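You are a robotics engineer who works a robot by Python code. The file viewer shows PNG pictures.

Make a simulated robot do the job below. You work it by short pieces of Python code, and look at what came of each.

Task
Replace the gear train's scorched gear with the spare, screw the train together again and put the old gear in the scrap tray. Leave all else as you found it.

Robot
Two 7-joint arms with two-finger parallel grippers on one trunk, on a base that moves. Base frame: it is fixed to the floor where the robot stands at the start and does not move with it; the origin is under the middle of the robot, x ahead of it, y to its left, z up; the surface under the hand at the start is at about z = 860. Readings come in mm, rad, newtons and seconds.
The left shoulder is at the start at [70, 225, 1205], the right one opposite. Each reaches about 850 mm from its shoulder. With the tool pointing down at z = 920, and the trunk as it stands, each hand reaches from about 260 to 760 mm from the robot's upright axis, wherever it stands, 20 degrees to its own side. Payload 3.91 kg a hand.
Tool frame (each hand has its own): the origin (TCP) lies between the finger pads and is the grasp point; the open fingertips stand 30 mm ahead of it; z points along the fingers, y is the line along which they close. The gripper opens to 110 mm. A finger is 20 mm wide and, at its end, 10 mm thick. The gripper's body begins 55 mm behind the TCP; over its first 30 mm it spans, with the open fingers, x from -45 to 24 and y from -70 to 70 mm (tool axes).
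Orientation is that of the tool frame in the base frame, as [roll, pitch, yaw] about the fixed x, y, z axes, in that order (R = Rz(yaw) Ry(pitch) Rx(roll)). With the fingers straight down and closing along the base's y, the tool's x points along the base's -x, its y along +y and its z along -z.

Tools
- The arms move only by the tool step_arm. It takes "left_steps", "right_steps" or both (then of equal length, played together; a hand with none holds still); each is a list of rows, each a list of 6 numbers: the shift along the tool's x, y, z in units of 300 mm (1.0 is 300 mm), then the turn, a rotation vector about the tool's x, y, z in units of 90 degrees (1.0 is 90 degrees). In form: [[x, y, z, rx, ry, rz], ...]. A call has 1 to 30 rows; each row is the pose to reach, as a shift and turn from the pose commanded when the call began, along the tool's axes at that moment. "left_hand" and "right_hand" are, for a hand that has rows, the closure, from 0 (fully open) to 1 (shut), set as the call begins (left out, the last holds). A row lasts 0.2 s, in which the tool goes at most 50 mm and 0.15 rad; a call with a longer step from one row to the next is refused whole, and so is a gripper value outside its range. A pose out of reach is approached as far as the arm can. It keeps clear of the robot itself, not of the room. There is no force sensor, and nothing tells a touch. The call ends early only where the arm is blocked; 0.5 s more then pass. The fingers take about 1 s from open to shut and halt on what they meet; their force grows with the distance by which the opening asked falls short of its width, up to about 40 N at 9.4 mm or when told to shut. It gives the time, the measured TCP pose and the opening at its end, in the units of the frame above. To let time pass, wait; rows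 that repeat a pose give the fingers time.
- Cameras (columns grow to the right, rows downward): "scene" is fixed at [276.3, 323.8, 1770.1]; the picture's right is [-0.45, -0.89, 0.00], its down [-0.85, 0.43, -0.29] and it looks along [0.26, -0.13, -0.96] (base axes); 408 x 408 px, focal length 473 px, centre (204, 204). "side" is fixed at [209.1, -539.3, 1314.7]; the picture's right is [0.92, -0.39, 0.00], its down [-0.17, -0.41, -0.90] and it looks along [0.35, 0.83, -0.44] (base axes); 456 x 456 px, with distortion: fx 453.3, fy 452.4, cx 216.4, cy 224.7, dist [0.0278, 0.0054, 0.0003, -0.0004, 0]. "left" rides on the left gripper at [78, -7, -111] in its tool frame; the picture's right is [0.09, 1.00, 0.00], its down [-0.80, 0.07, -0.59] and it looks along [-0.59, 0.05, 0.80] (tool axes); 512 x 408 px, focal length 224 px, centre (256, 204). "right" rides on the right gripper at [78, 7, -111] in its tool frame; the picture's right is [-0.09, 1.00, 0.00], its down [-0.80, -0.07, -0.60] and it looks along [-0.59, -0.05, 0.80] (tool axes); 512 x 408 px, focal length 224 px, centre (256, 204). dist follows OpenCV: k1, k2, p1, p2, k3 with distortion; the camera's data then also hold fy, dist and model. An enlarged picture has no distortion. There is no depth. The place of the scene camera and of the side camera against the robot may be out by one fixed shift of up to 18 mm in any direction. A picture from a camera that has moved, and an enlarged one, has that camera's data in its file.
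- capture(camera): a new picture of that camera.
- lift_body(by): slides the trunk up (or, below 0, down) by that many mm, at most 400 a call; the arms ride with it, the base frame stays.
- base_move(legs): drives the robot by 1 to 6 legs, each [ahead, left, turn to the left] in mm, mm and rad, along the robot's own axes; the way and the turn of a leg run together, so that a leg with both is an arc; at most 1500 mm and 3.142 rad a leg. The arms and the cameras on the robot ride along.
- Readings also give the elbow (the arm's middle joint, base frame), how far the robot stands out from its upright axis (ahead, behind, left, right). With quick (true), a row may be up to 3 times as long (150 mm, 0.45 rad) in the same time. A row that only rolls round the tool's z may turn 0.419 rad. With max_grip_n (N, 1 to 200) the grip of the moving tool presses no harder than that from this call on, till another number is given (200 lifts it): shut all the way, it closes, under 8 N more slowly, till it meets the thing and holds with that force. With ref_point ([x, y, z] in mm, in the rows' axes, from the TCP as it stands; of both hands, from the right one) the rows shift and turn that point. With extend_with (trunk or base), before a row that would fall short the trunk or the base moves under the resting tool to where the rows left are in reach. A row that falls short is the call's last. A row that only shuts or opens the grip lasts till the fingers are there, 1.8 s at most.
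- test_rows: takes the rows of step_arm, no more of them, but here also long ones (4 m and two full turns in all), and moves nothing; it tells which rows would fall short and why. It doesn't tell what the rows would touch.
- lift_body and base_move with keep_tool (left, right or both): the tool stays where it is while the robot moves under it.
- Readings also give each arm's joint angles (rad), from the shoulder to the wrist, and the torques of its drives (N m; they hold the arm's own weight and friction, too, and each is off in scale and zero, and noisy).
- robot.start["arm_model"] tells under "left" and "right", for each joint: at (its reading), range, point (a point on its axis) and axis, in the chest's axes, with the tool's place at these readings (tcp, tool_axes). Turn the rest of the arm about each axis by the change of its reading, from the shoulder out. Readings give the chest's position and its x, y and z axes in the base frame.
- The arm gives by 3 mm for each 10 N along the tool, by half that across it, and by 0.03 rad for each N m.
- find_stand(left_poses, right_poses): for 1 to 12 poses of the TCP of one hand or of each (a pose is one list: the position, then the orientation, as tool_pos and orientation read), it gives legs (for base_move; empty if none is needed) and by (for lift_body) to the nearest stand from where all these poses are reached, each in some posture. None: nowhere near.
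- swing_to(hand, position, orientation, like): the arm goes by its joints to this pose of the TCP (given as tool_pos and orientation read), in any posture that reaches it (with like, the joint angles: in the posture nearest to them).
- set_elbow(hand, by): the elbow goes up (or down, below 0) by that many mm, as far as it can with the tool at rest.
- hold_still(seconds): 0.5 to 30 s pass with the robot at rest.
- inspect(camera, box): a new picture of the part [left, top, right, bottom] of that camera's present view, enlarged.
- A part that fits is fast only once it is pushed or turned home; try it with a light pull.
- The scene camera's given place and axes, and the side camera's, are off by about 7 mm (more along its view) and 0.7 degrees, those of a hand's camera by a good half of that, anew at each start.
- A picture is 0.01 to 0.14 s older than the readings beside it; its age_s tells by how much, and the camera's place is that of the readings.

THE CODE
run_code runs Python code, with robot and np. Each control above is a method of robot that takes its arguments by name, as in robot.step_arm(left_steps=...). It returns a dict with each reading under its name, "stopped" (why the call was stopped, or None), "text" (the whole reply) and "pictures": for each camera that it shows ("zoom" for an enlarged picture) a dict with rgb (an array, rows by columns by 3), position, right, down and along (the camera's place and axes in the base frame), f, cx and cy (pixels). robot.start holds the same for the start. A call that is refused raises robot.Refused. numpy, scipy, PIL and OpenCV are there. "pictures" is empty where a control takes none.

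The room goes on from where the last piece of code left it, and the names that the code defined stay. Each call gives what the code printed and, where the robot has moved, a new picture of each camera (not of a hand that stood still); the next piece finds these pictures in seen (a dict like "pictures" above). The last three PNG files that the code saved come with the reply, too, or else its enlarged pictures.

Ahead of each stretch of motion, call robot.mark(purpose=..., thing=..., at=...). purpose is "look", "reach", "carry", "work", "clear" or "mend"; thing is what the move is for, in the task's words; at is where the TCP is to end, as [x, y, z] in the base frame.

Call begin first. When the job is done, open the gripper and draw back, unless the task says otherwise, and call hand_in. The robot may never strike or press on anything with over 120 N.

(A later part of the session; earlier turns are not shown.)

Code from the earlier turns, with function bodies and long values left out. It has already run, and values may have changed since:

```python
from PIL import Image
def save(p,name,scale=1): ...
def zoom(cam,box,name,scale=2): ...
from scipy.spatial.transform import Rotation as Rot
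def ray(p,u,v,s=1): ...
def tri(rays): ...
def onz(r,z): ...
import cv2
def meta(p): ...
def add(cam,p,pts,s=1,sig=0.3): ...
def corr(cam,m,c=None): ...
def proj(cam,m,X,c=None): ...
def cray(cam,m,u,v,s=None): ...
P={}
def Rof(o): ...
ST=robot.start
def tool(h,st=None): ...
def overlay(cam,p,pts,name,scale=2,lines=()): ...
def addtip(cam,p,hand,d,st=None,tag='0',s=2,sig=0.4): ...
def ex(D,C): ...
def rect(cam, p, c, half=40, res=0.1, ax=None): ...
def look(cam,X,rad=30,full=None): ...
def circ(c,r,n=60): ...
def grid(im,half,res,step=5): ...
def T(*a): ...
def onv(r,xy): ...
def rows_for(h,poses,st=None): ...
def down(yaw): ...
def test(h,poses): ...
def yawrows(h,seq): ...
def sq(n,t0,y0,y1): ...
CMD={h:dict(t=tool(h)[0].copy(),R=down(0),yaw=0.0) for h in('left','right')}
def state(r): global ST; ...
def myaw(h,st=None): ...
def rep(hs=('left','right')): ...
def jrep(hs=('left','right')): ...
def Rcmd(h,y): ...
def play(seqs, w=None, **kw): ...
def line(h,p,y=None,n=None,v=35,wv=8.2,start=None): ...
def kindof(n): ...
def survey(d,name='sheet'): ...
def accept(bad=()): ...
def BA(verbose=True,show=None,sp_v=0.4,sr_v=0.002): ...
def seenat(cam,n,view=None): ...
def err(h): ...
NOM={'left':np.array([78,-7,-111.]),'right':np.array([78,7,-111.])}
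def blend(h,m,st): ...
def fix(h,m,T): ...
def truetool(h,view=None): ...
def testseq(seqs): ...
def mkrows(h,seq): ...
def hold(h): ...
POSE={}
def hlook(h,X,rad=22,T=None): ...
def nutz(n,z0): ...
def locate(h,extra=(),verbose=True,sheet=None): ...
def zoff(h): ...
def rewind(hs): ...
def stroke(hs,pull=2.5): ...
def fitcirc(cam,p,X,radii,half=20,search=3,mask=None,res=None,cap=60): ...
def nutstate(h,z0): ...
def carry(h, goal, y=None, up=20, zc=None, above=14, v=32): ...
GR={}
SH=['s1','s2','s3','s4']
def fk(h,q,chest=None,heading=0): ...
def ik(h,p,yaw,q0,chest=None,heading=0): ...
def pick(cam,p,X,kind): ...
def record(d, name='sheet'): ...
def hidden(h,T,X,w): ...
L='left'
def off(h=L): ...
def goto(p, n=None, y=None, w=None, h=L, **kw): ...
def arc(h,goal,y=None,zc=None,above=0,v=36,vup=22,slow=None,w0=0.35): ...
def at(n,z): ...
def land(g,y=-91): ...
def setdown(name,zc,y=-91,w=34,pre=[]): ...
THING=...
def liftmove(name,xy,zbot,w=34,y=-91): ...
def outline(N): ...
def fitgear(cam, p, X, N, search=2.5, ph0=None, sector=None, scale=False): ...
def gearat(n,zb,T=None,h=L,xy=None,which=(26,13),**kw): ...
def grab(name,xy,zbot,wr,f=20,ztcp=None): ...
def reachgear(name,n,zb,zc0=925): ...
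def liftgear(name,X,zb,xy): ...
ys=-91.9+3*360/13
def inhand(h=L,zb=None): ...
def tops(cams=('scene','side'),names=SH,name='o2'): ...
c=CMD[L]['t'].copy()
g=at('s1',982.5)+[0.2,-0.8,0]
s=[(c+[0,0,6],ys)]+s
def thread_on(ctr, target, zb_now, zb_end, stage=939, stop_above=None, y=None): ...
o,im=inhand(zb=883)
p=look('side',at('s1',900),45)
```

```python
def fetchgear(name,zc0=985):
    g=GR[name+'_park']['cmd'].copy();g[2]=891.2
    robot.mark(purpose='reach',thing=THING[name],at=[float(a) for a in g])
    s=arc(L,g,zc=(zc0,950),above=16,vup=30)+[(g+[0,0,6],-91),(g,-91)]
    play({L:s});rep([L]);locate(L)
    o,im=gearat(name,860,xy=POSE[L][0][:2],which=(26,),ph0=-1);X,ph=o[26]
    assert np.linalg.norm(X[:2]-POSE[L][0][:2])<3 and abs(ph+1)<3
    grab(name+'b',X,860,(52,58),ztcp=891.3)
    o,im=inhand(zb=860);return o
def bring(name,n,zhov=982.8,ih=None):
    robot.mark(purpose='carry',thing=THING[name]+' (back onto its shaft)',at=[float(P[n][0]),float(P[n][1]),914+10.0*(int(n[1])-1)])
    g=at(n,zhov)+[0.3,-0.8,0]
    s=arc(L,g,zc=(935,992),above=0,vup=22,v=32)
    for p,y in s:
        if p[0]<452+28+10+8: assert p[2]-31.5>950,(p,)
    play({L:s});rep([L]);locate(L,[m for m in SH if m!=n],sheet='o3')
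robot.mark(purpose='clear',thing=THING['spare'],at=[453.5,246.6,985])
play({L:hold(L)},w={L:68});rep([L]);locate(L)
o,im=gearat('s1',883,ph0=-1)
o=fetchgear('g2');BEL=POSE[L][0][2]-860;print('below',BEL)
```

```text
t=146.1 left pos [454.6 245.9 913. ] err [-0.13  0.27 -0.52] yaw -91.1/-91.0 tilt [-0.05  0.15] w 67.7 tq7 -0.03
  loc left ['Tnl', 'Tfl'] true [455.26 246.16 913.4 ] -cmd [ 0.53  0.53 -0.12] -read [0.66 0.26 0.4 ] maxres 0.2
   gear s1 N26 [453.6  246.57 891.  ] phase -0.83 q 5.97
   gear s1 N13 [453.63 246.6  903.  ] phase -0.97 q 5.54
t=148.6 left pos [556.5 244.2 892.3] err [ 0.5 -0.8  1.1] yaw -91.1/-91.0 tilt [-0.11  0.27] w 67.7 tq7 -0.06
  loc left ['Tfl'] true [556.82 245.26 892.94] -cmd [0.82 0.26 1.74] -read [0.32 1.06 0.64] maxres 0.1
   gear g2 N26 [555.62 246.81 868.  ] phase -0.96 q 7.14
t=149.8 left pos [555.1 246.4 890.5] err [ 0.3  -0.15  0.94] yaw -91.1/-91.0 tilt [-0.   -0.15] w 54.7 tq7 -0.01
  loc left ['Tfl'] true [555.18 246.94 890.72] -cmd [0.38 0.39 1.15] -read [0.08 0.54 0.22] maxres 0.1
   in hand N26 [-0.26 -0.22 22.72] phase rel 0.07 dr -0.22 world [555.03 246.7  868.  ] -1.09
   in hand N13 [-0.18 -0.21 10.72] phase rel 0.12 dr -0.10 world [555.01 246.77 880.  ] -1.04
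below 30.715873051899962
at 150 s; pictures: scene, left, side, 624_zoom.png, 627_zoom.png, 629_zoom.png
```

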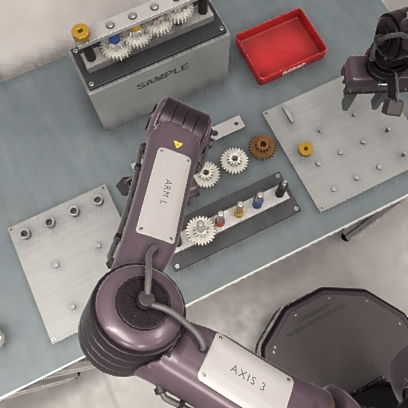

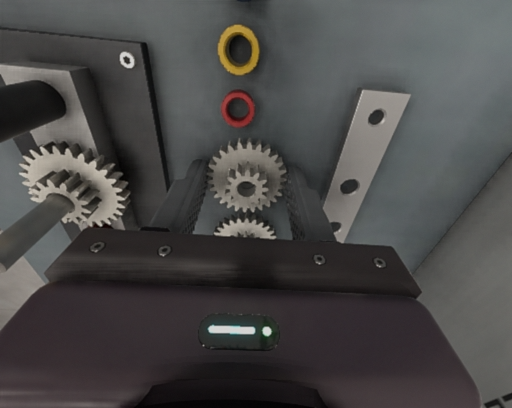

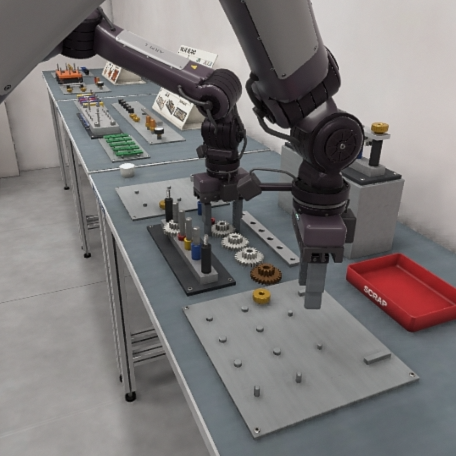

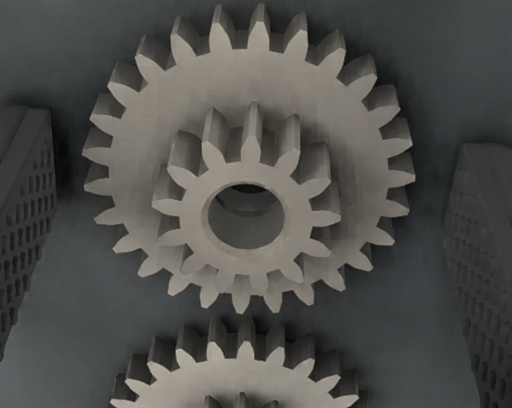

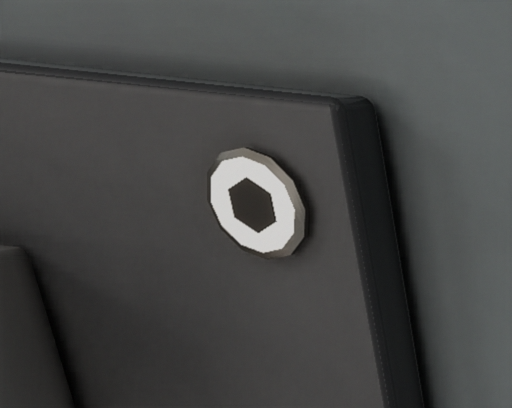

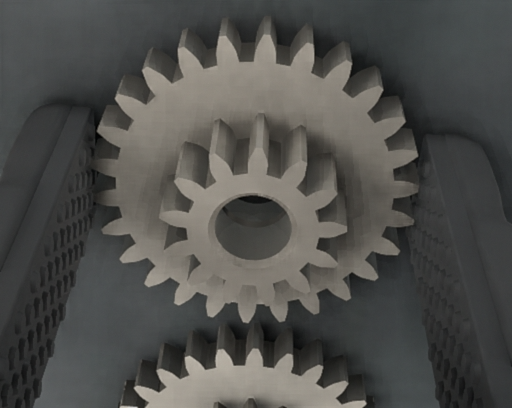

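```python
def bring(name,n,zhov=982.8,below=31.5,rad=38):
    robot.mark(purpose='carry',thing=THING[name]+' (back onto its shaft)',at=[float(P[n][0]),float(P[n][1]),float(ZEND)])
    g=at(n,zhov)+[0.0,-0.8,0]
    for za in range(930,1000,10):
        s=arc(L,g,zc=(za,zhov+8),above=0,vup=24,v=30)
        q=np.array([CMD[L]['t']]+[p for p,y in s]);f=np.linspace(0,len(q)-1,300);q=np.stack([np.interp(f,np.arange(len(q)),q[:,i]) for i in range(3)],1)
        near=(q[:,0]<452+rad+6+8)&(np.linalg.norm(q[:,:2]-g[:2],axis=1)>4)
        if (q[near,2]-below>957).all(): break
    print('za',za,len(s))
    play({L:s});rep([L]);locate(L,[m for m in SH if m!=n],sheet='o3')
ZEND=924;bring('g2','s2')
o,im=inhand(zb=POSE[L][0][2]-31.1);o1,im1=gearat('s1',883,ph0=-1);Image.fromarray(np.vstack([im,im1])).save('o2.png')
p=look('side',at('s2',945),45);overlay('side',p,[P['s2']],'o1',2,[circ(o[13][0],15),circ(o[26][0],28),circ(o[26][0]-[0,0,8],28)]);
```

```text
za 930 8
t=151.7 left pos [453.9 206.6 982.9] err [1.16 0.32 0.1 ] yaw -91.1/-91.0 tilt [0.06 0.09] w 54.7 tq7 -0.17
  loc left ['s1', 's3'] true [453.13 207.69 982.66] -cmd [ 0.39  1.41 -0.14] -read [-0.77  1.09 -0.24] maxres 1.0
   in hand N26 [-0.5  -0.21 23.1 ] phase rel 0.17 dr -0.08 world [452.88 207.21 959.56] -0.92
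   in hand N13 [-0.44 -0.22 11.1 ] phase rel 0.25 dr -0.07 world [452.89 207.27 971.56] -0.83
   gear s1 N26 [453.23 246.53 891.  ] phase -0.86 q 7.14
   gear s1 N13 [453.23 246.56 903.  ] phase -0.90 q 6.21
at 152 s; pictures: scene, left, side, o3.png, o2.png, o1.png
```

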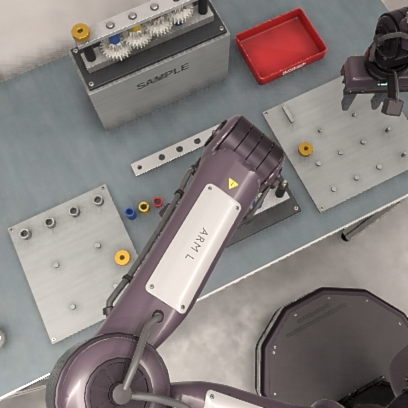

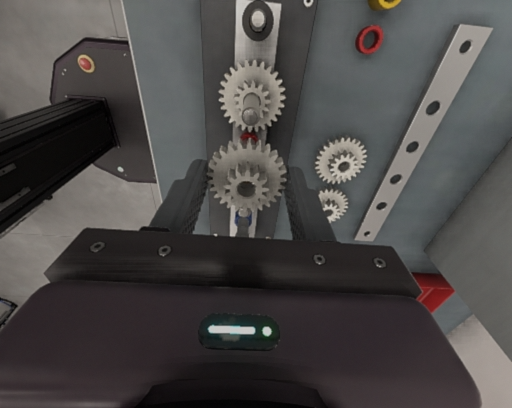

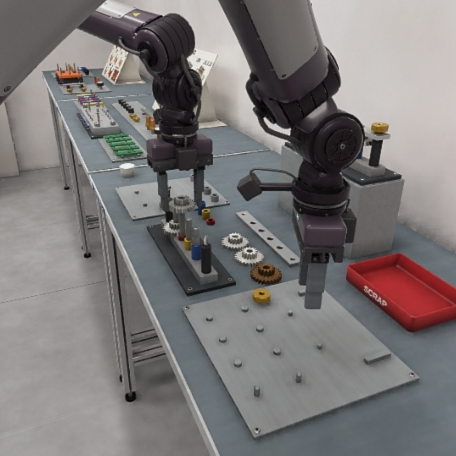

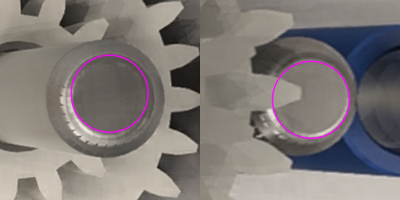

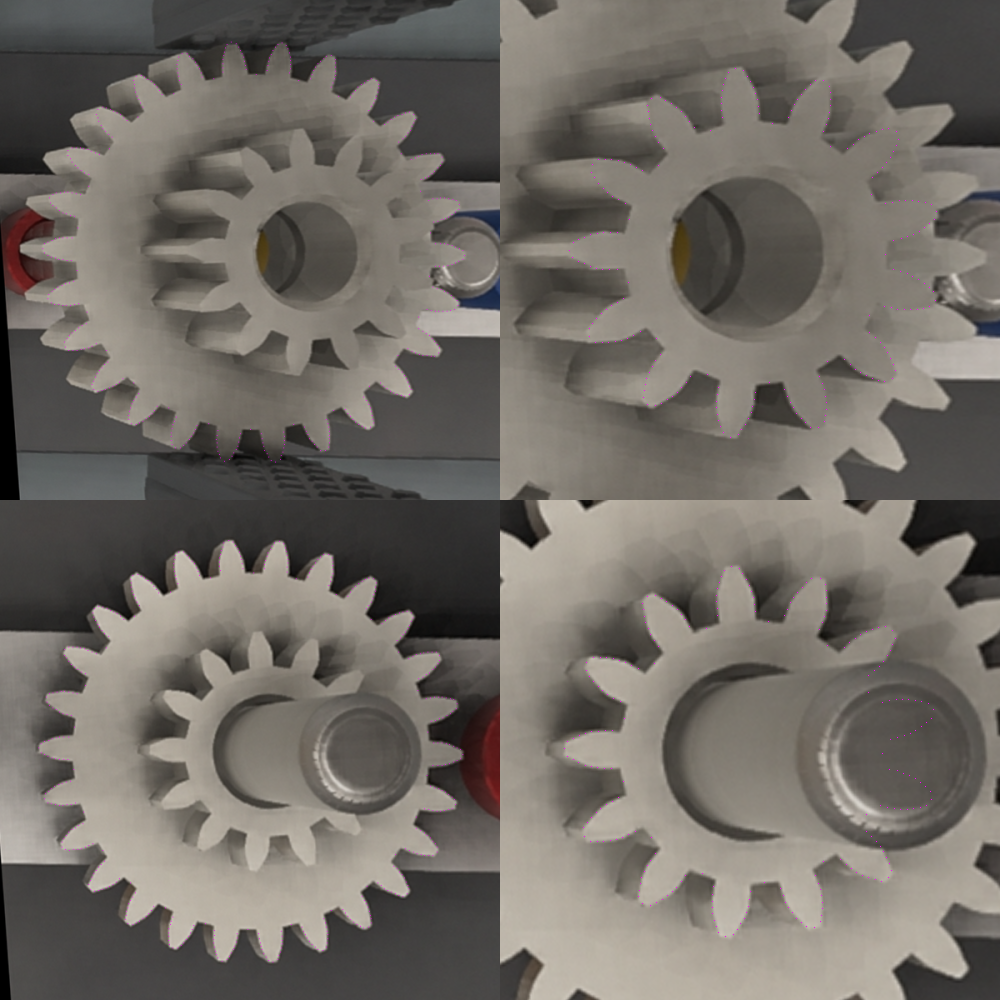

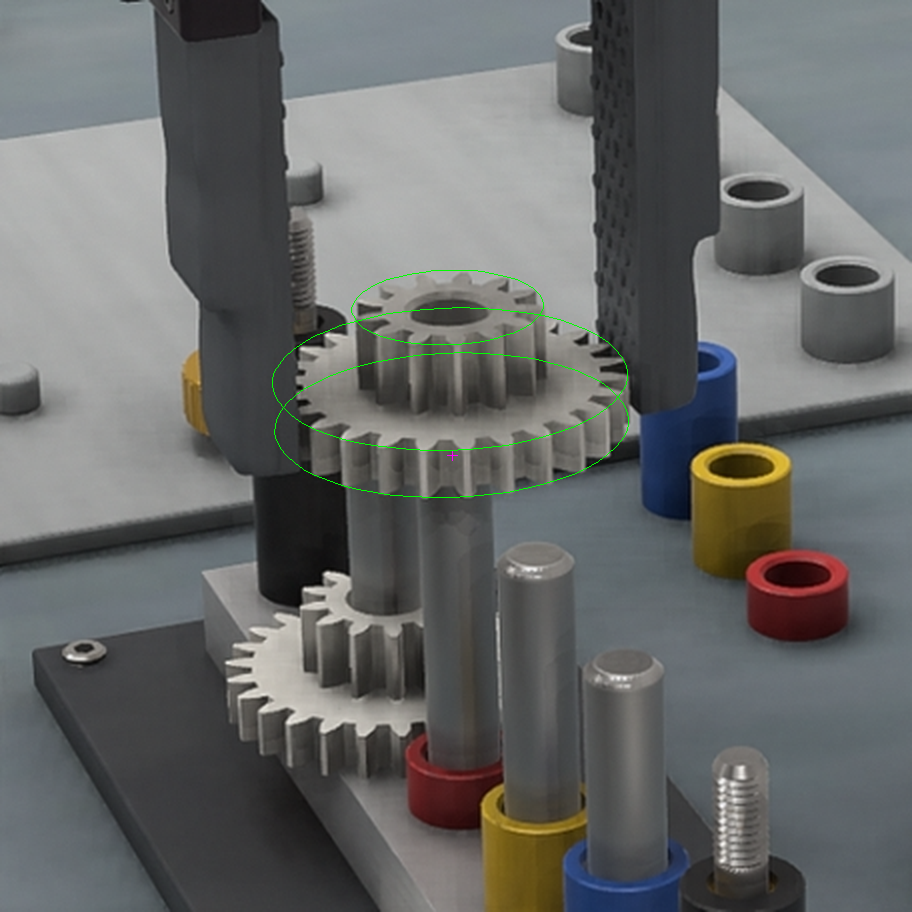

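```python
def seatgear(n,o,zb):
    zb_now=o[26][0][2]-8;z_ref=CMD[L]['t'][2]-zb_now;e0=POSE[L][0][2]-CMD[L]['t'][2]
    ok=thread_on(o[26][0],P[n][:2]+[0.0,0.0],zb_now,zb,stop_above=zb+6.0)
    if not ok: return False
    locate(L,SH);e1=POSE[L][0][2]-CMD[L]['t'][2]
    o2,im=inhand(zb=POSE[L][0][2]-z_ref-e0);print('z give',e1-e0)
    if e1-e0>2.0 or abs(o2[26][1][0]-o[26][1][0])>1.0: print('TEETH NOT IN');return False
    c=CMD[L]['t'].copy();dz=zb-0.6-(o2[26][0][2]-8)
    play({L:[(c+[0,0,dz*.6],CMD[L]['yaw']),(c+[0,0,dz],CMD[L]['yaw'])]});rep([L]);return True
ok=seatgear('s2',o,893);print(ok)
locate(L,SH);o,im=inhand(zb=893);Image.fromarray(im).save('o2.png')
p=look('side',at('s2',905),45);overlay('side',p,[],'o1',2,[circ(at('s2',913),15),circ(at('s2',901),28),circ(at('s2',893),28)]);
```

```text
t=152.8 left pos [452.8 206.  971.7] err [ 0.2  -0.14  1.46] yaw -91.1/-91.0 tilt [0.06 0.09] w 54.7 tq7 -0.11
t=154.0 left pos [453.5 207.  927.8] err [ 0.9   0.86 -2.44] yaw -91.1/-91.0 tilt [0.06 0.09] w 54.7 tq7 -0.12
  loc left ['s1', 's2'] true [452.78 206.78 928.43] -cmd [ 0.17  0.63 -1.81] -read [-0.72 -0.22  0.63] maxres 1.2
   in hand N26 [-0.48 -0.21 23.1 ] phase rel 0.25 dr -0.04 world [452.52 206.33 905.33] -0.85
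   in hand N13 [-0.43 -0.22 11.1 ] phase rel 0.17 dr -0.04 world [452.53 206.37 917.33] -0.92
z give -1.6715349721341681
t=154.6 left pos [453.4 206.6 925.5] err [0.8  0.46 0.19] yaw -91.1/-91.0 tilt [0.06 0.09] w 54.7 tq7 -0.08
True
  loc left ['s1', 's2'] true [452.75 206.95 925.01] -cmd [ 0.15  0.81 -0.31] -read [-0.65  0.35 -0.49] maxres 2.9
   in hand N26 [-1.06 -0.2  24.01] phase rel 0.17 dr 0.12 world [452.5  205.89 901.  ] -0.92
   in hand N13 [-1.03 -0.21 12.01] phase rel 0.20 dr 0.05 world [452.51 205.92 913.  ] -0.89
at 155 s; pictures: scene, left, side, o2.png, o1.png
```

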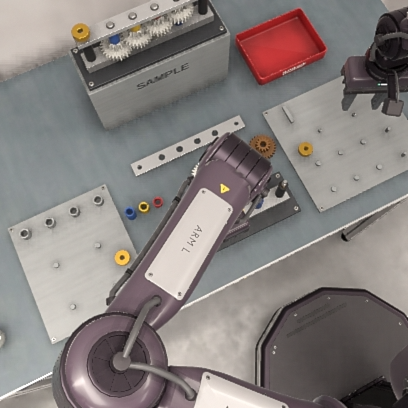

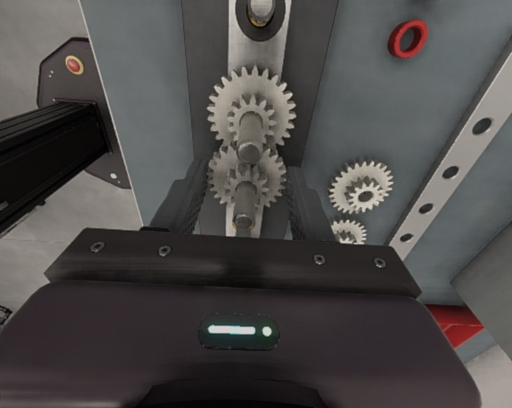

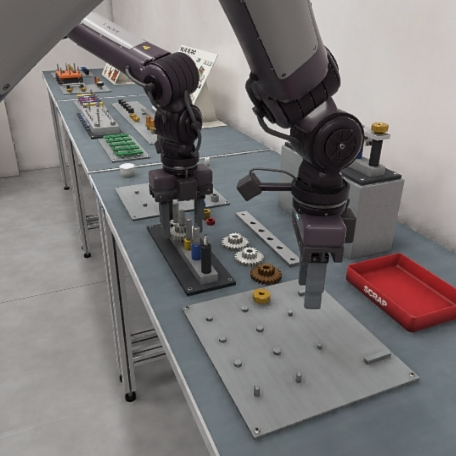

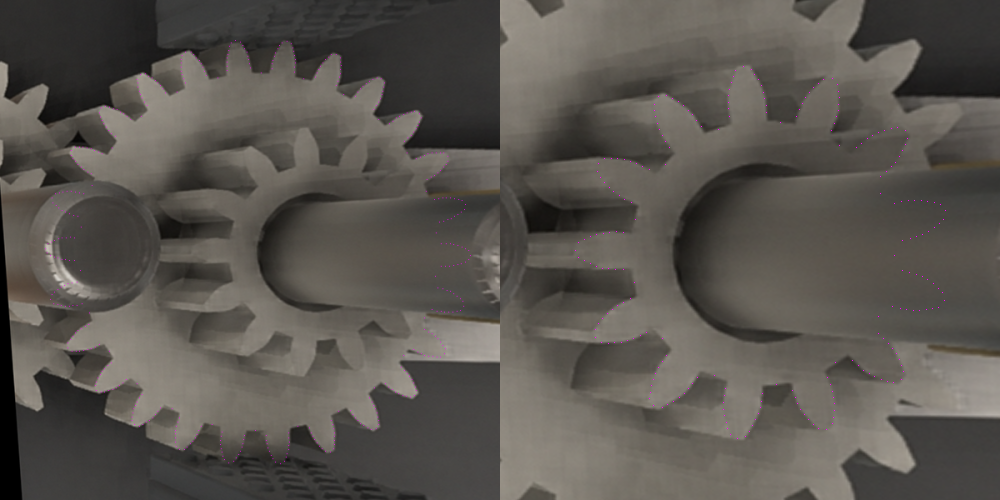

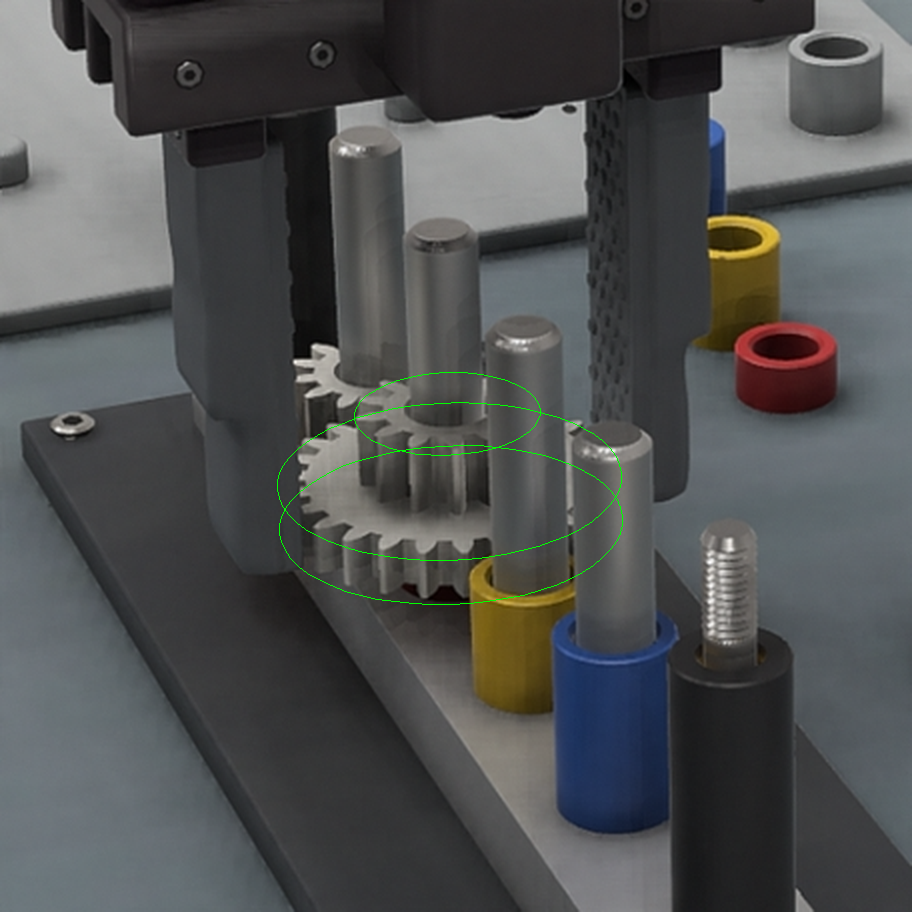

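```python
def letgo(name,n,zb,dz=0,w=68):
    robot.mark(purpose='clear',thing=THING[name],at=[float(P[n][0]),float(P[n][1]),985])
    play({L:[(CMD[L]['t']+[0,0,dz],CMD[L]['yaw'])]},w={L:w});rep([L]);locate(L,SH)
letgo('g2','s2',893,dz=-0.8)
o,im=gearat('s2',893,ph0=-1)
p=look('side',at('s2',905),45);overlay('side',p,[],'o1',2,[circ(at('s2',913),15),circ(at('s2',901),28),circ(at('s2',893),28)]);
assert abs(ST['left_grip_width']-68)<2
o=fetchgear('g3');print('below',POSE[L][0][2]-860)
BEL=POSE[L][0][2]-860-(o[26][0][2]*0)
```

```text
t=155.4 left pos [452.9 206.1 924.6] err [ 0.3  -0.04  0.09] yaw -91.1/-91.0 tilt [-0.05  0.21] w 67.7 tq7 -0.07
  loc left ['s1', 's2'] true [452.34 207.32 925.35] -cmd [-0.27  1.18  0.83] -read [-0.56  1.22  0.75] maxres 1.2
   gear s2 N26 [452.45 206.56 901.  ] phase -0.91 q 5.94
   gear s2 N13 [452.53 206.56 913.  ] phase -0.90 q 5.04
t=157.8 left pos [557.1 181.5 890.6] err [ 1.1 -0.5 -0.6] yaw -91.1/-91.0 tilt [-0.05  0.21] w 67.7 tq7 -0.03
  loc left [] true [557.08 182.12 890.84] -cmd [ 1.08  0.12 -0.36] -read [-0.02  0.62  0.24] maxres 0.0
   gear g3 N26 [555.79 183.14 868.  ] phase -1.38 q 7.14
t=158.8 left pos [556.9 182.7 891.7] err [ 2.2  -0.32  0.04] yaw -91.1/-91.0 tilt [-0.11  0.32] w 55.3 tq7 -0.12
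  loc left [] true [557.44 183.46 891.99] -cmd [2.73 0.44 0.33] -read [0.54 0.76 0.29] maxres 0.0
   in hand N26 [-0.32 -0.2  23.99] phase rel -0.31 dr -0.26 world [557.1  183.12 868.  ] -1.40
   in hand N13 [-0.29 -0.32 11.99] phase rel -0.27 dr -0.13 world [557.04 183.16 880.  ] -1.36
below 31.989887240059034
at 159 s; pictures: scene, left, side, o1.png
```

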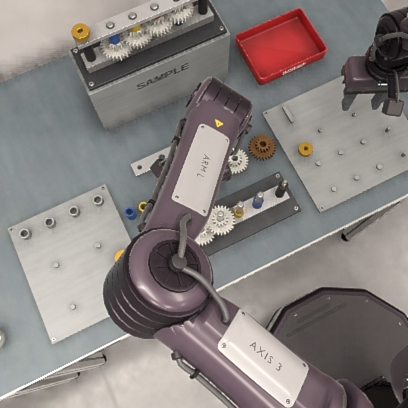

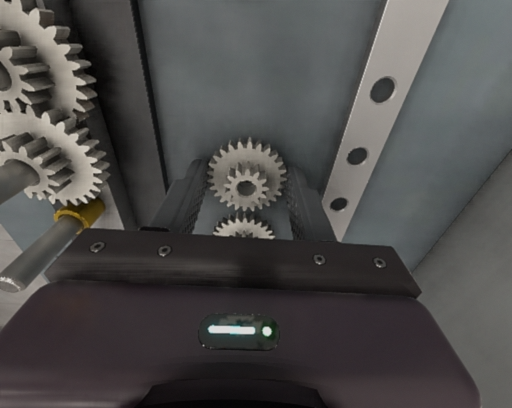

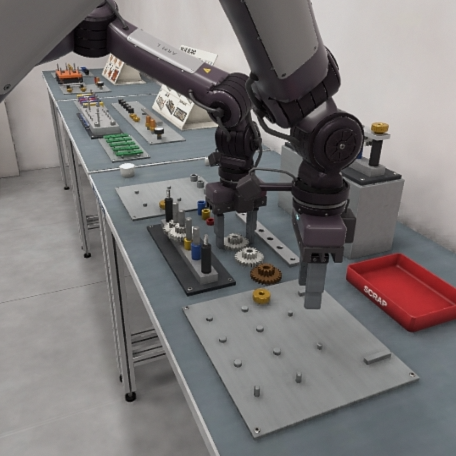

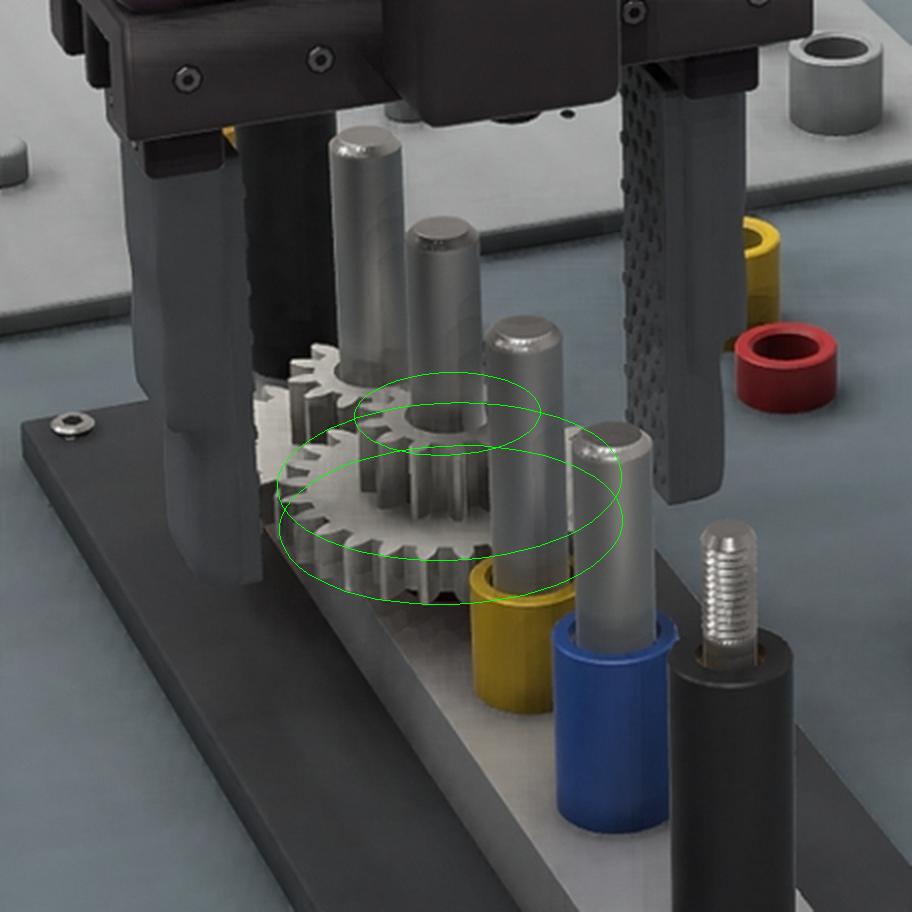

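```python
ZEND=935;bring('g3','s3',zhov=984.2,below=32.6)
o,im=inhand(zb=POSE[L][0][2]-32.6);o1,im1=gearat('s2',893,ph0=-1);Image.fromarray(np.vstack([im,im1])).save('o2.png')
p=look('side',at('s3',945),45);overlay('side',p,[P['s3']],'o1',2,[circ(o[13][0],15),circ(o[26][0],28),circ(o[26][0]-[0,0,8],28)]);
```

```text
za 930 8
t=160.9 left pos [451.6 166.1 984.2] err [-0.4  -0.64  0.  ] yaw -91.1/-91.0 tilt [-0.11  0.21] w 54.7 tq7 0.0
  loc left ['Tnr', 'Tfr', 's1', 's2', 's4'] true [452.81 167.2  984.37] -cmd [0.81 0.46 0.17] -read [1.21 1.1  0.17] maxres 2.0
   in hand N26 [-0.69 -0.23 24.6 ] phase rel -0.32 dr -0.05 world [452.49 166.44 959.77] -1.43
   in hand N13 [-0.69 -0.33 12.6 ] phase rel -0.33 dr -0.04 world [452.42 166.48 971.77] -1.44
   gear s2 N26 [452.66 206.97 901.  ] phase -0.95 q 7.14
   gear s2 N13 [452.7  206.99 913.  ] phase -0.90 q 5.97
at 161 s; pictures: scene, left, side, o3.png, o2.png, o1.png
```

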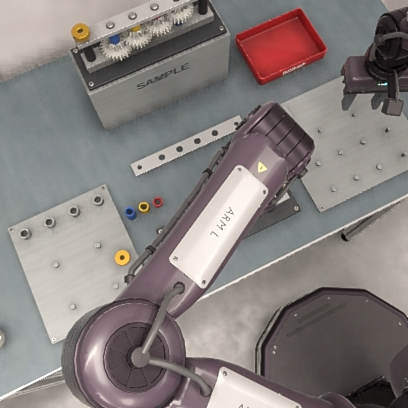

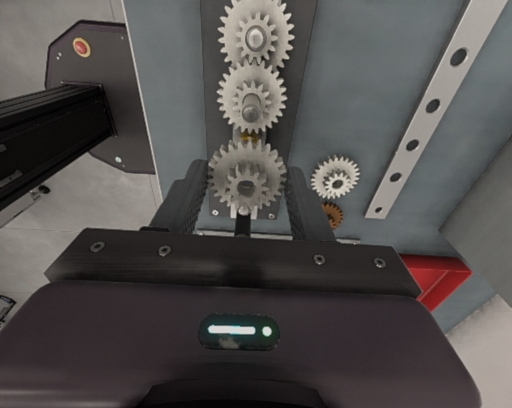

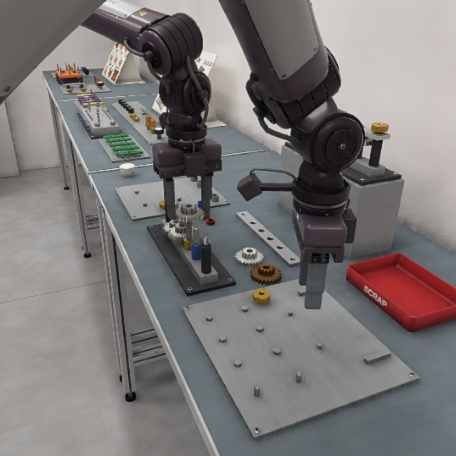

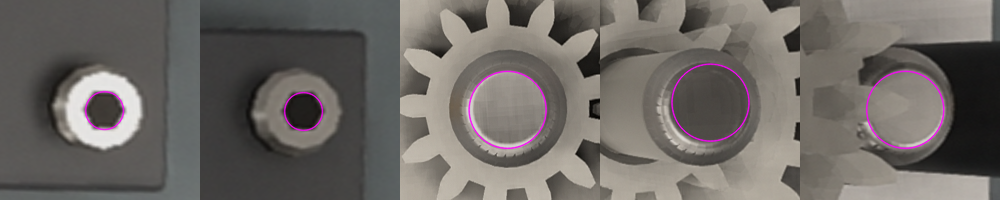

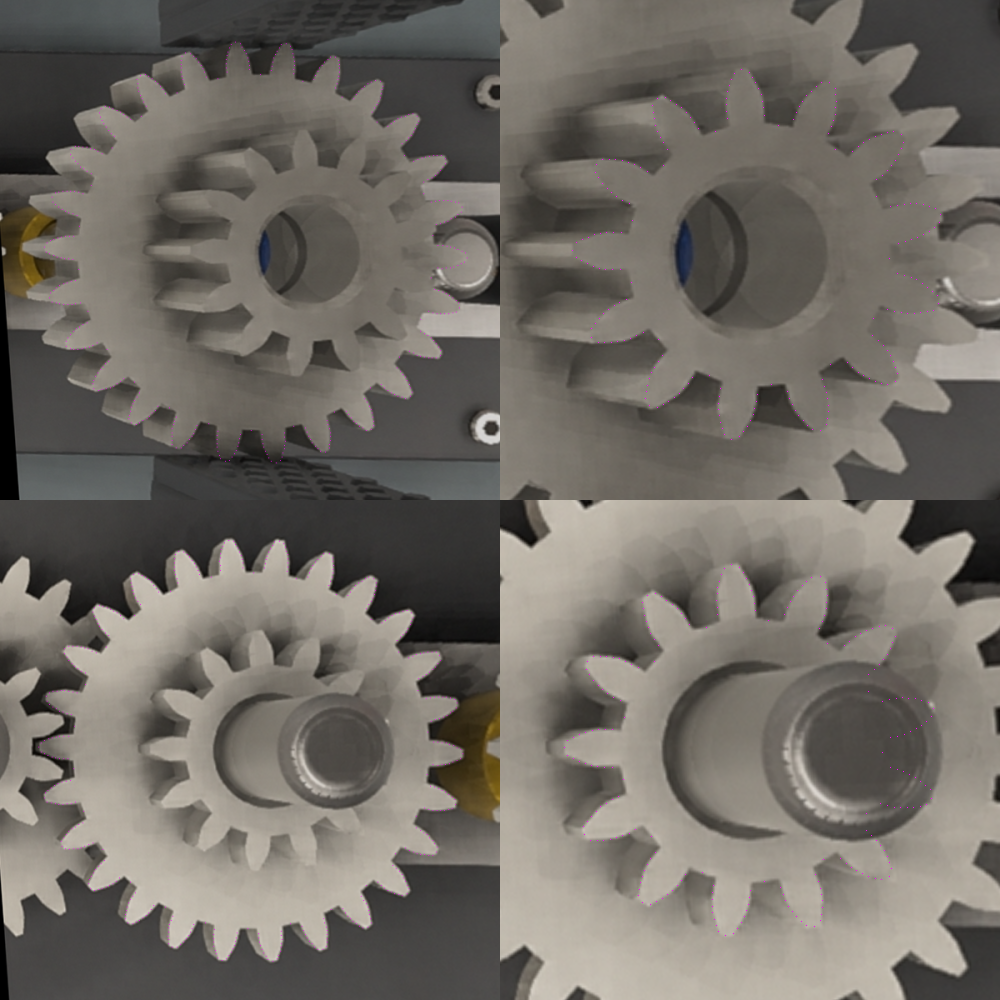

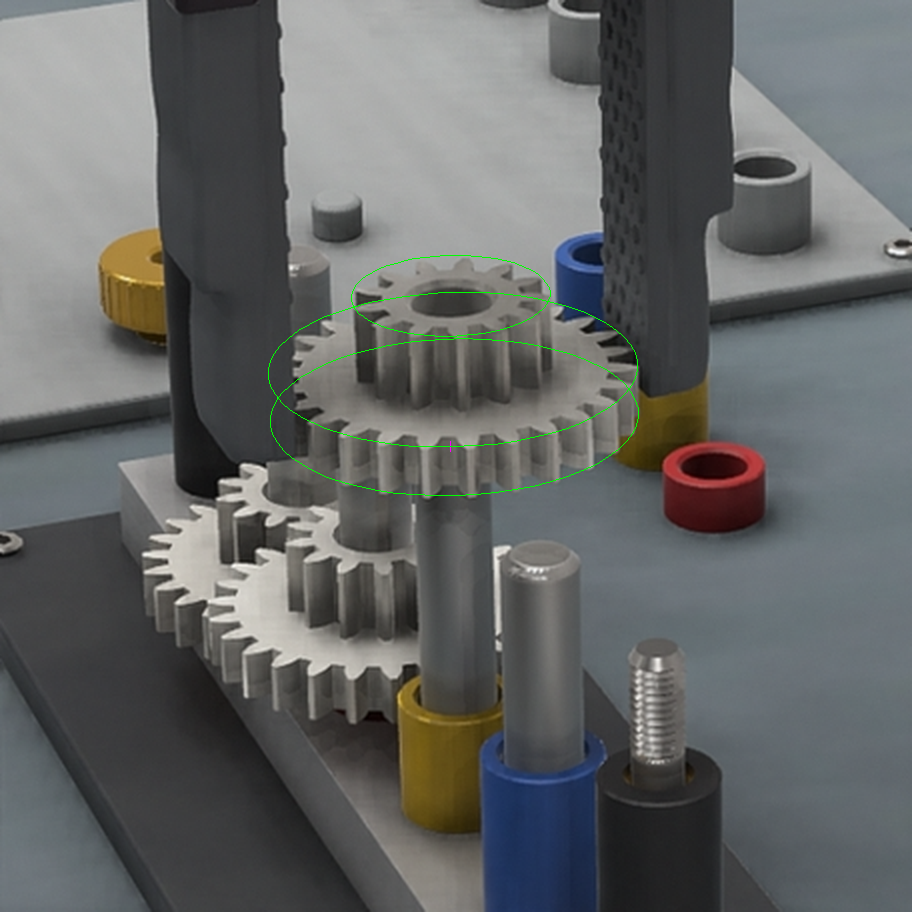

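```python
def seatgear(n,o,zb,ph_t=-0.95):
    zb_now=o[26][0][2]-8;below=o[26][1][2]+8;e0=POSE[L][0][2]-CMD[L]['t'][2]
    yt=CMD[L]['yaw']+(ph_t-(o[26][2]+CMD[L]['yaw']+90+np.degrees(Rot.from_matrix(POSE[L][1]@down(CMD[L]['yaw']).T).as_rotvec()[2])))
    print('yaw',yt)
    ok=thread_on(o[26][0],P[n][:2],zb_now,zb,stop_above=zb+6.0,y=yt)
    if not ok: return False
    locate(L,SH);e1=POSE[L][0][2]-CMD[L]['t'][2]
    o2,im=inhand(zb=POSE[L][0][2]-below);print('z give',e1-e0)
    if e1-e0>2.0 or abs(o2[26][1][0]-o[26][1][0])>1.0: print('TEETH NOT IN');return False
    c=CMD[L]['t'].copy();dz=min(zb-0.6-(o2[26][0][2]-8),-6.6)
    play({L:[(c+[0,0,dz*.6],CMD[L]['yaw']),(c+[0,0,dz],CMD[L]['yaw'])]});rep([L]);return True
ok=seatgear('s3',o,903);print(ok)
locate(L,SH);o,im=inhand(zb=903);Image.fromarray(im).save('o2.png')
p=look('side',at('s3',915),45);overlay('side',p,[],'o1',2,[circ(at('s3',923),15),circ(at('s3',911),28),circ(at('s3',903),28)]);
```

```text
yaw -90.51565814361696
t=162.1 left pos [452.8 168.2 971.8] err [1.3  0.37 0.37] yaw -90.6/-90.5 tilt [-0.17  0.32] w 54.7 tq7 -0.12
t=163.1 left pos [452.4 167.5 941.9] err [ 0.9  -0.33  0.47] yaw -90.6/-90.5 tilt [-0.17  0.21] w 54.7 tq7 -0.16
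  loc left ['s1', 's2', 's3'] true [452.54 168.34 942.39] -cmd [1.04 0.51 0.96] -read [0.14 0.84 0.49] maxres 1.7
   in hand N26 [-0.69 -0.24 24.61] phase rel -0.28 dr -0.09 world [452.22 167.58 917.79] -0.95
   in hand N13 [-0.67 -0.33 12.61] phase rel -0.35 dr -0.05 world [452.16 167.64 929.79] -1.02
z give 0.7917636338961529
t=163.8 left pos [452.4 168.9 937. ] err [0.9  1.07 2.96] yaw -90.6/-90.5 tilt [-0.17  0.21] w 54.7 tq7 -0.05
True
  loc left ['s1', 's2', 's3'] true [452.38 169.23 936.89] -cmd [0.88 1.39 2.85] -read [-0.02  0.33 -0.11] maxres 1.9
   in hand N26 [-1.44 -0.25 25.9 ] phase rel -0.35 dr 0.20 world [452.05 167.72 911.  ] -1.03
   in hand N13 [-1.51 -0.33 13.9 ] phase rel -0.38 dr 0.09 world [452.   167.68 923.  ] -1.07
at 164 s; pictures: scene, left, side, o2.png, o1.png
```

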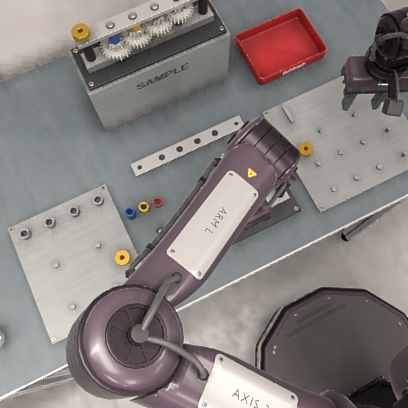

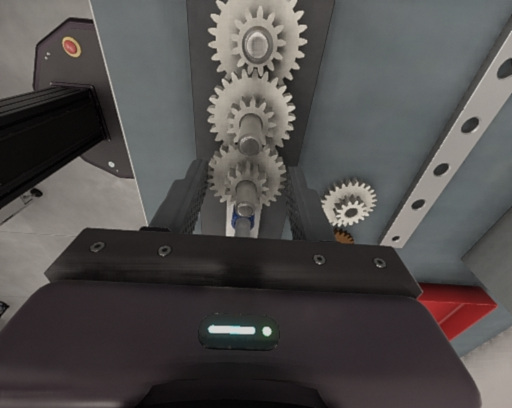

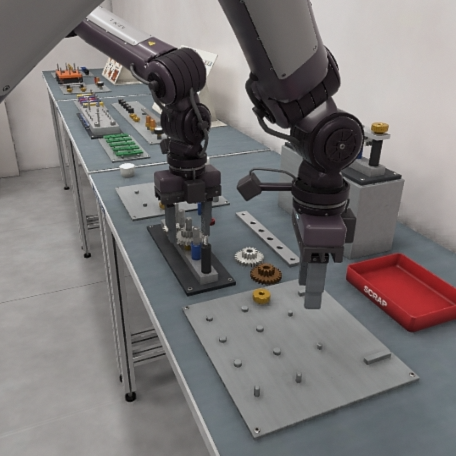

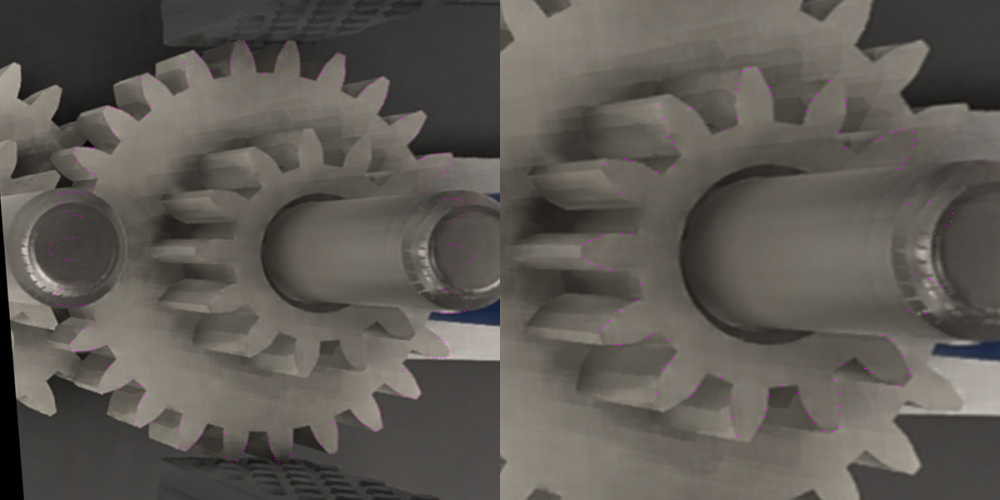

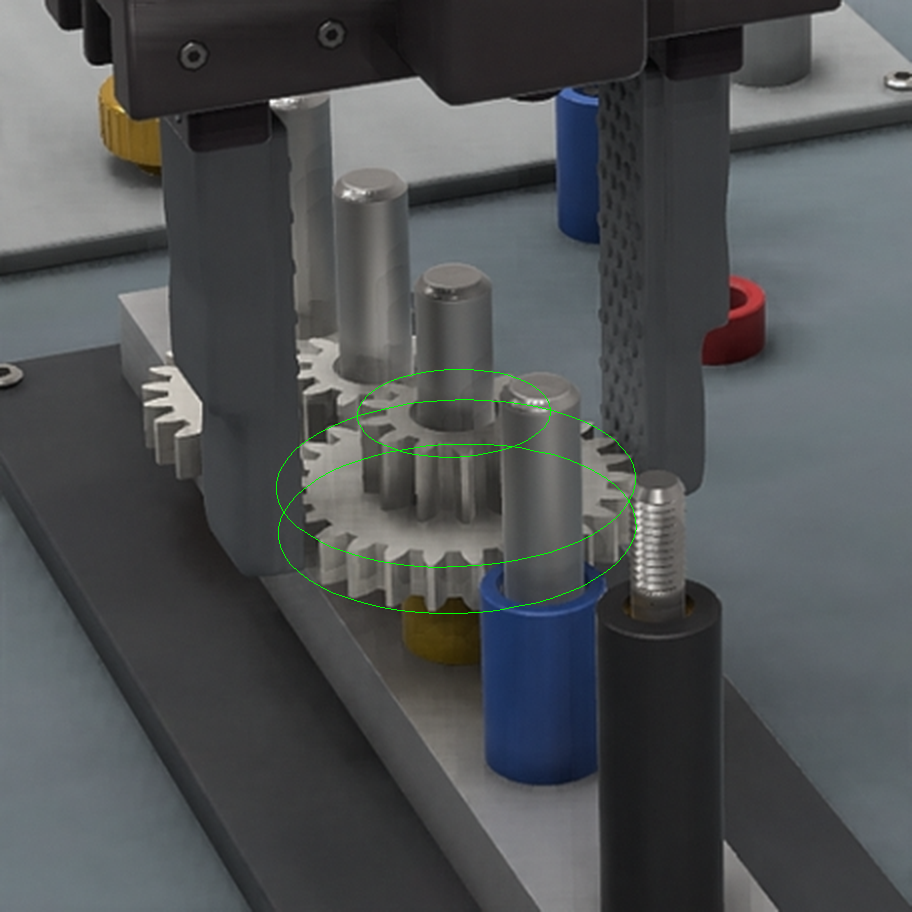

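```python
def sidez(n,ztop):
    p=look('side',at(n,ztop-8),36);X,ph,im,q=fitgear('side',p,at(n,ztop-12),26,ph0=-1,search=3)
    Xv=onv(cray('side',p,*proj('side',p,X)),P[n]);print('   side: wheel top',Xv,'phase %.1f'%ph);return Xv[2]
letgo('g3','s3',903,dz=0.5)
z=sidez('s3',923)
p=look('side',at('s3',915),45);overlay('side',p,[],'o1',2,[circ(at('s3',923),15),circ(at('s3',911),28),circ(at('s3',903),28)]);
assert abs(z-911)<0.9
o=fetchgear('g4');print('below',POSE[L][0][2]-860)
```

```text
t=164.6 left pos [452.5 169.7 935.6] err [1.   1.87 1.06] yaw -90.6/-90.5 tilt [-0.17  0.32] w 67.7 tq7 -0.05
  loc left ['s1', 's2', 's3'] true [452.14 169.03 935.27] -cmd [0.63 1.2  0.72] -read [-0.36 -0.67 -0.33] maxres 2.5
   side: wheel top [452.19 167.47 911.31] phase -0.9
t=167.0 left pos [555.8 118.3 890.5] err [-0.2 -0.7 -0.7] yaw -91.1/-91.0 tilt [-0.17  0.03] w 67.7 tq7 0.0
  loc left [] true [555.6  118.33 891.18] -cmd [-0.4  -0.67 -0.02] -read [-0.2   0.03  0.68] maxres 0.0
   gear g4 N26 [555.45 118.8  868.  ] phase -0.97 q 7.14
t=168.1 left pos [555.4 119.2 890.8] err [-0.45 -0.27 -0.52] yaw -91.1/-91.0 tilt [0.17 0.03] w 55.0 tq7 -0.01
  loc left [] true [555.77 119.16 891.78] -cmd [-0.08 -0.31  0.46] -read [ 0.37 -0.04  0.98] maxres 0.0
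   in hand N26 [ 0.73 -0.19 23.78] phase rel 0.21 dr -0.26 world [555.59 119.96 868.  ] -0.97
   in hand N13 [ 0.76 -0.2  11.78] phase rel 0.25 dr -0.10 world [555.58 119.96 880.  ] -0.93
below 31.77759743569277
at 168 s; pictures: scene, left, side, o1.png
```

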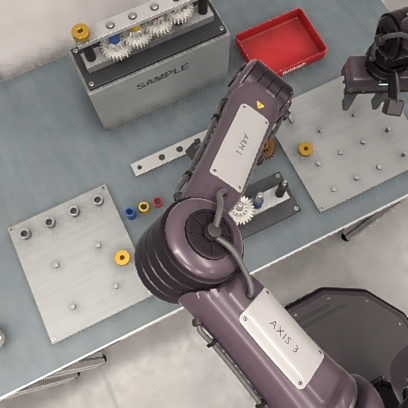

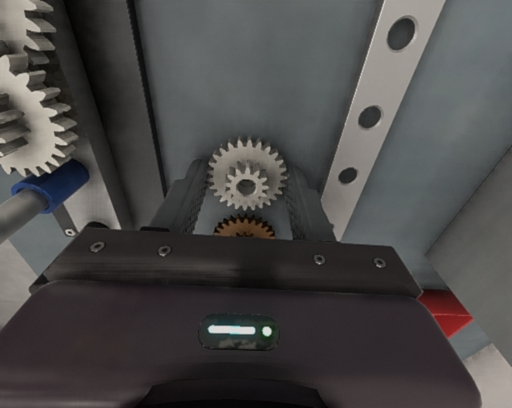

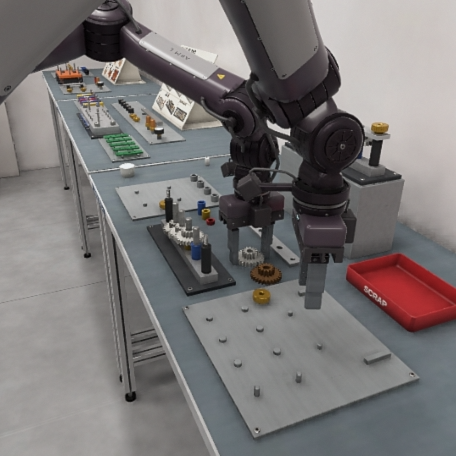

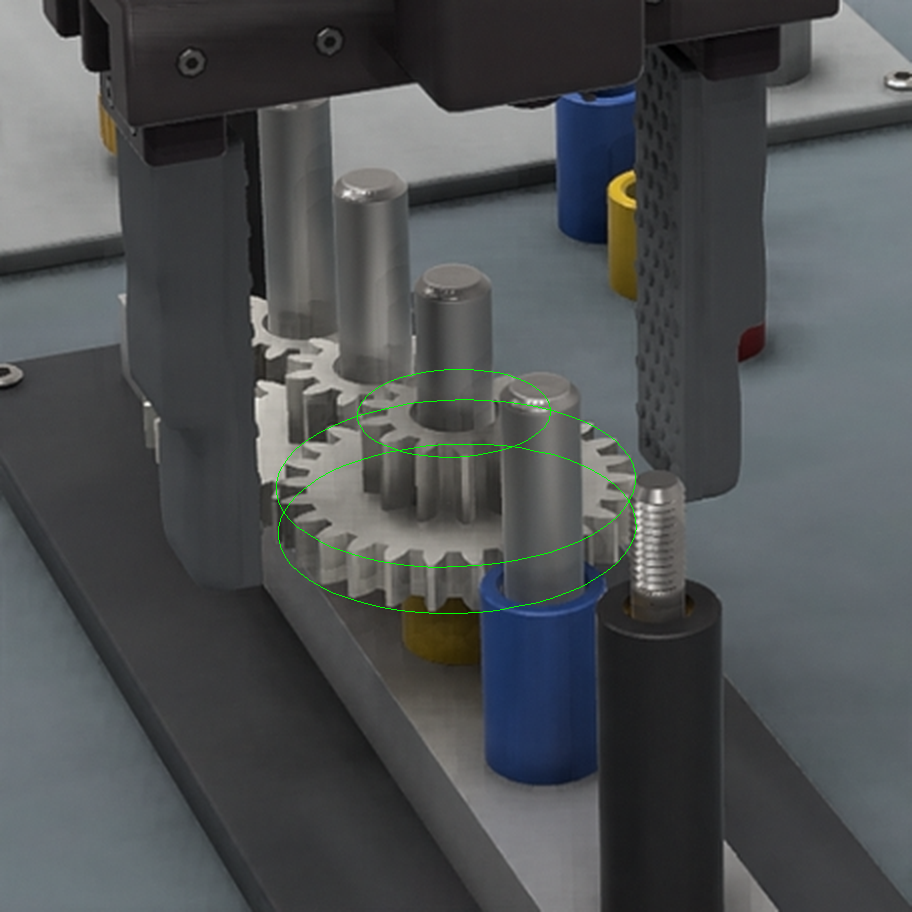

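```python
ZEND=945;bring('g4','s4',zhov=983.8,below=32.3)
o,im=inhand(zb=POSE[L][0][2]-32.3);o1,im1=gearat('s3',903,ph0=-1);Image.fromarray(np.vstack([im,im1])).save('o2.png')
p=look('side',at('s4',945),45);overlay('side',p,[P['s4']],'o1',2,[circ(o[13][0],15),circ(o[26][0],28),circ(o[26][0]-[0,0,8],28)]);
```

```text
za 930 8
t=170.3 left pos [453.7 127.5 984.9] err [2.36 0.4  1.1 ] yaw -91.1/-91.0 tilt [0.17 0.03] w 55.0 tq7 -0.02
  loc left ['Rfl', 's2', 's3'] true [452.32 128.19 984.03] -cmd [0.98 1.09 0.23] -read [-1.38  0.69 -0.87] maxres 3.3
   in hand N26 [ 0.39 -0.16 24.3 ] phase rel 0.22 dr -0.12 world [452.17 128.66 959.73] -0.91
   in hand N13 [ 0.43 -0.21 12.3 ] phase rel 0.23 dr -0.07 world [452.12 128.66 971.73] -0.89
   gear s3 N26 [452.03 167.83 911.  ] phase -0.90 q 7.02
   gear s3 N13 [452.06 167.74 923.  ] phase -0.81 q 5.75
at 170 s; pictures: scene, left, side, o3.png, o2.png, o1.png
```

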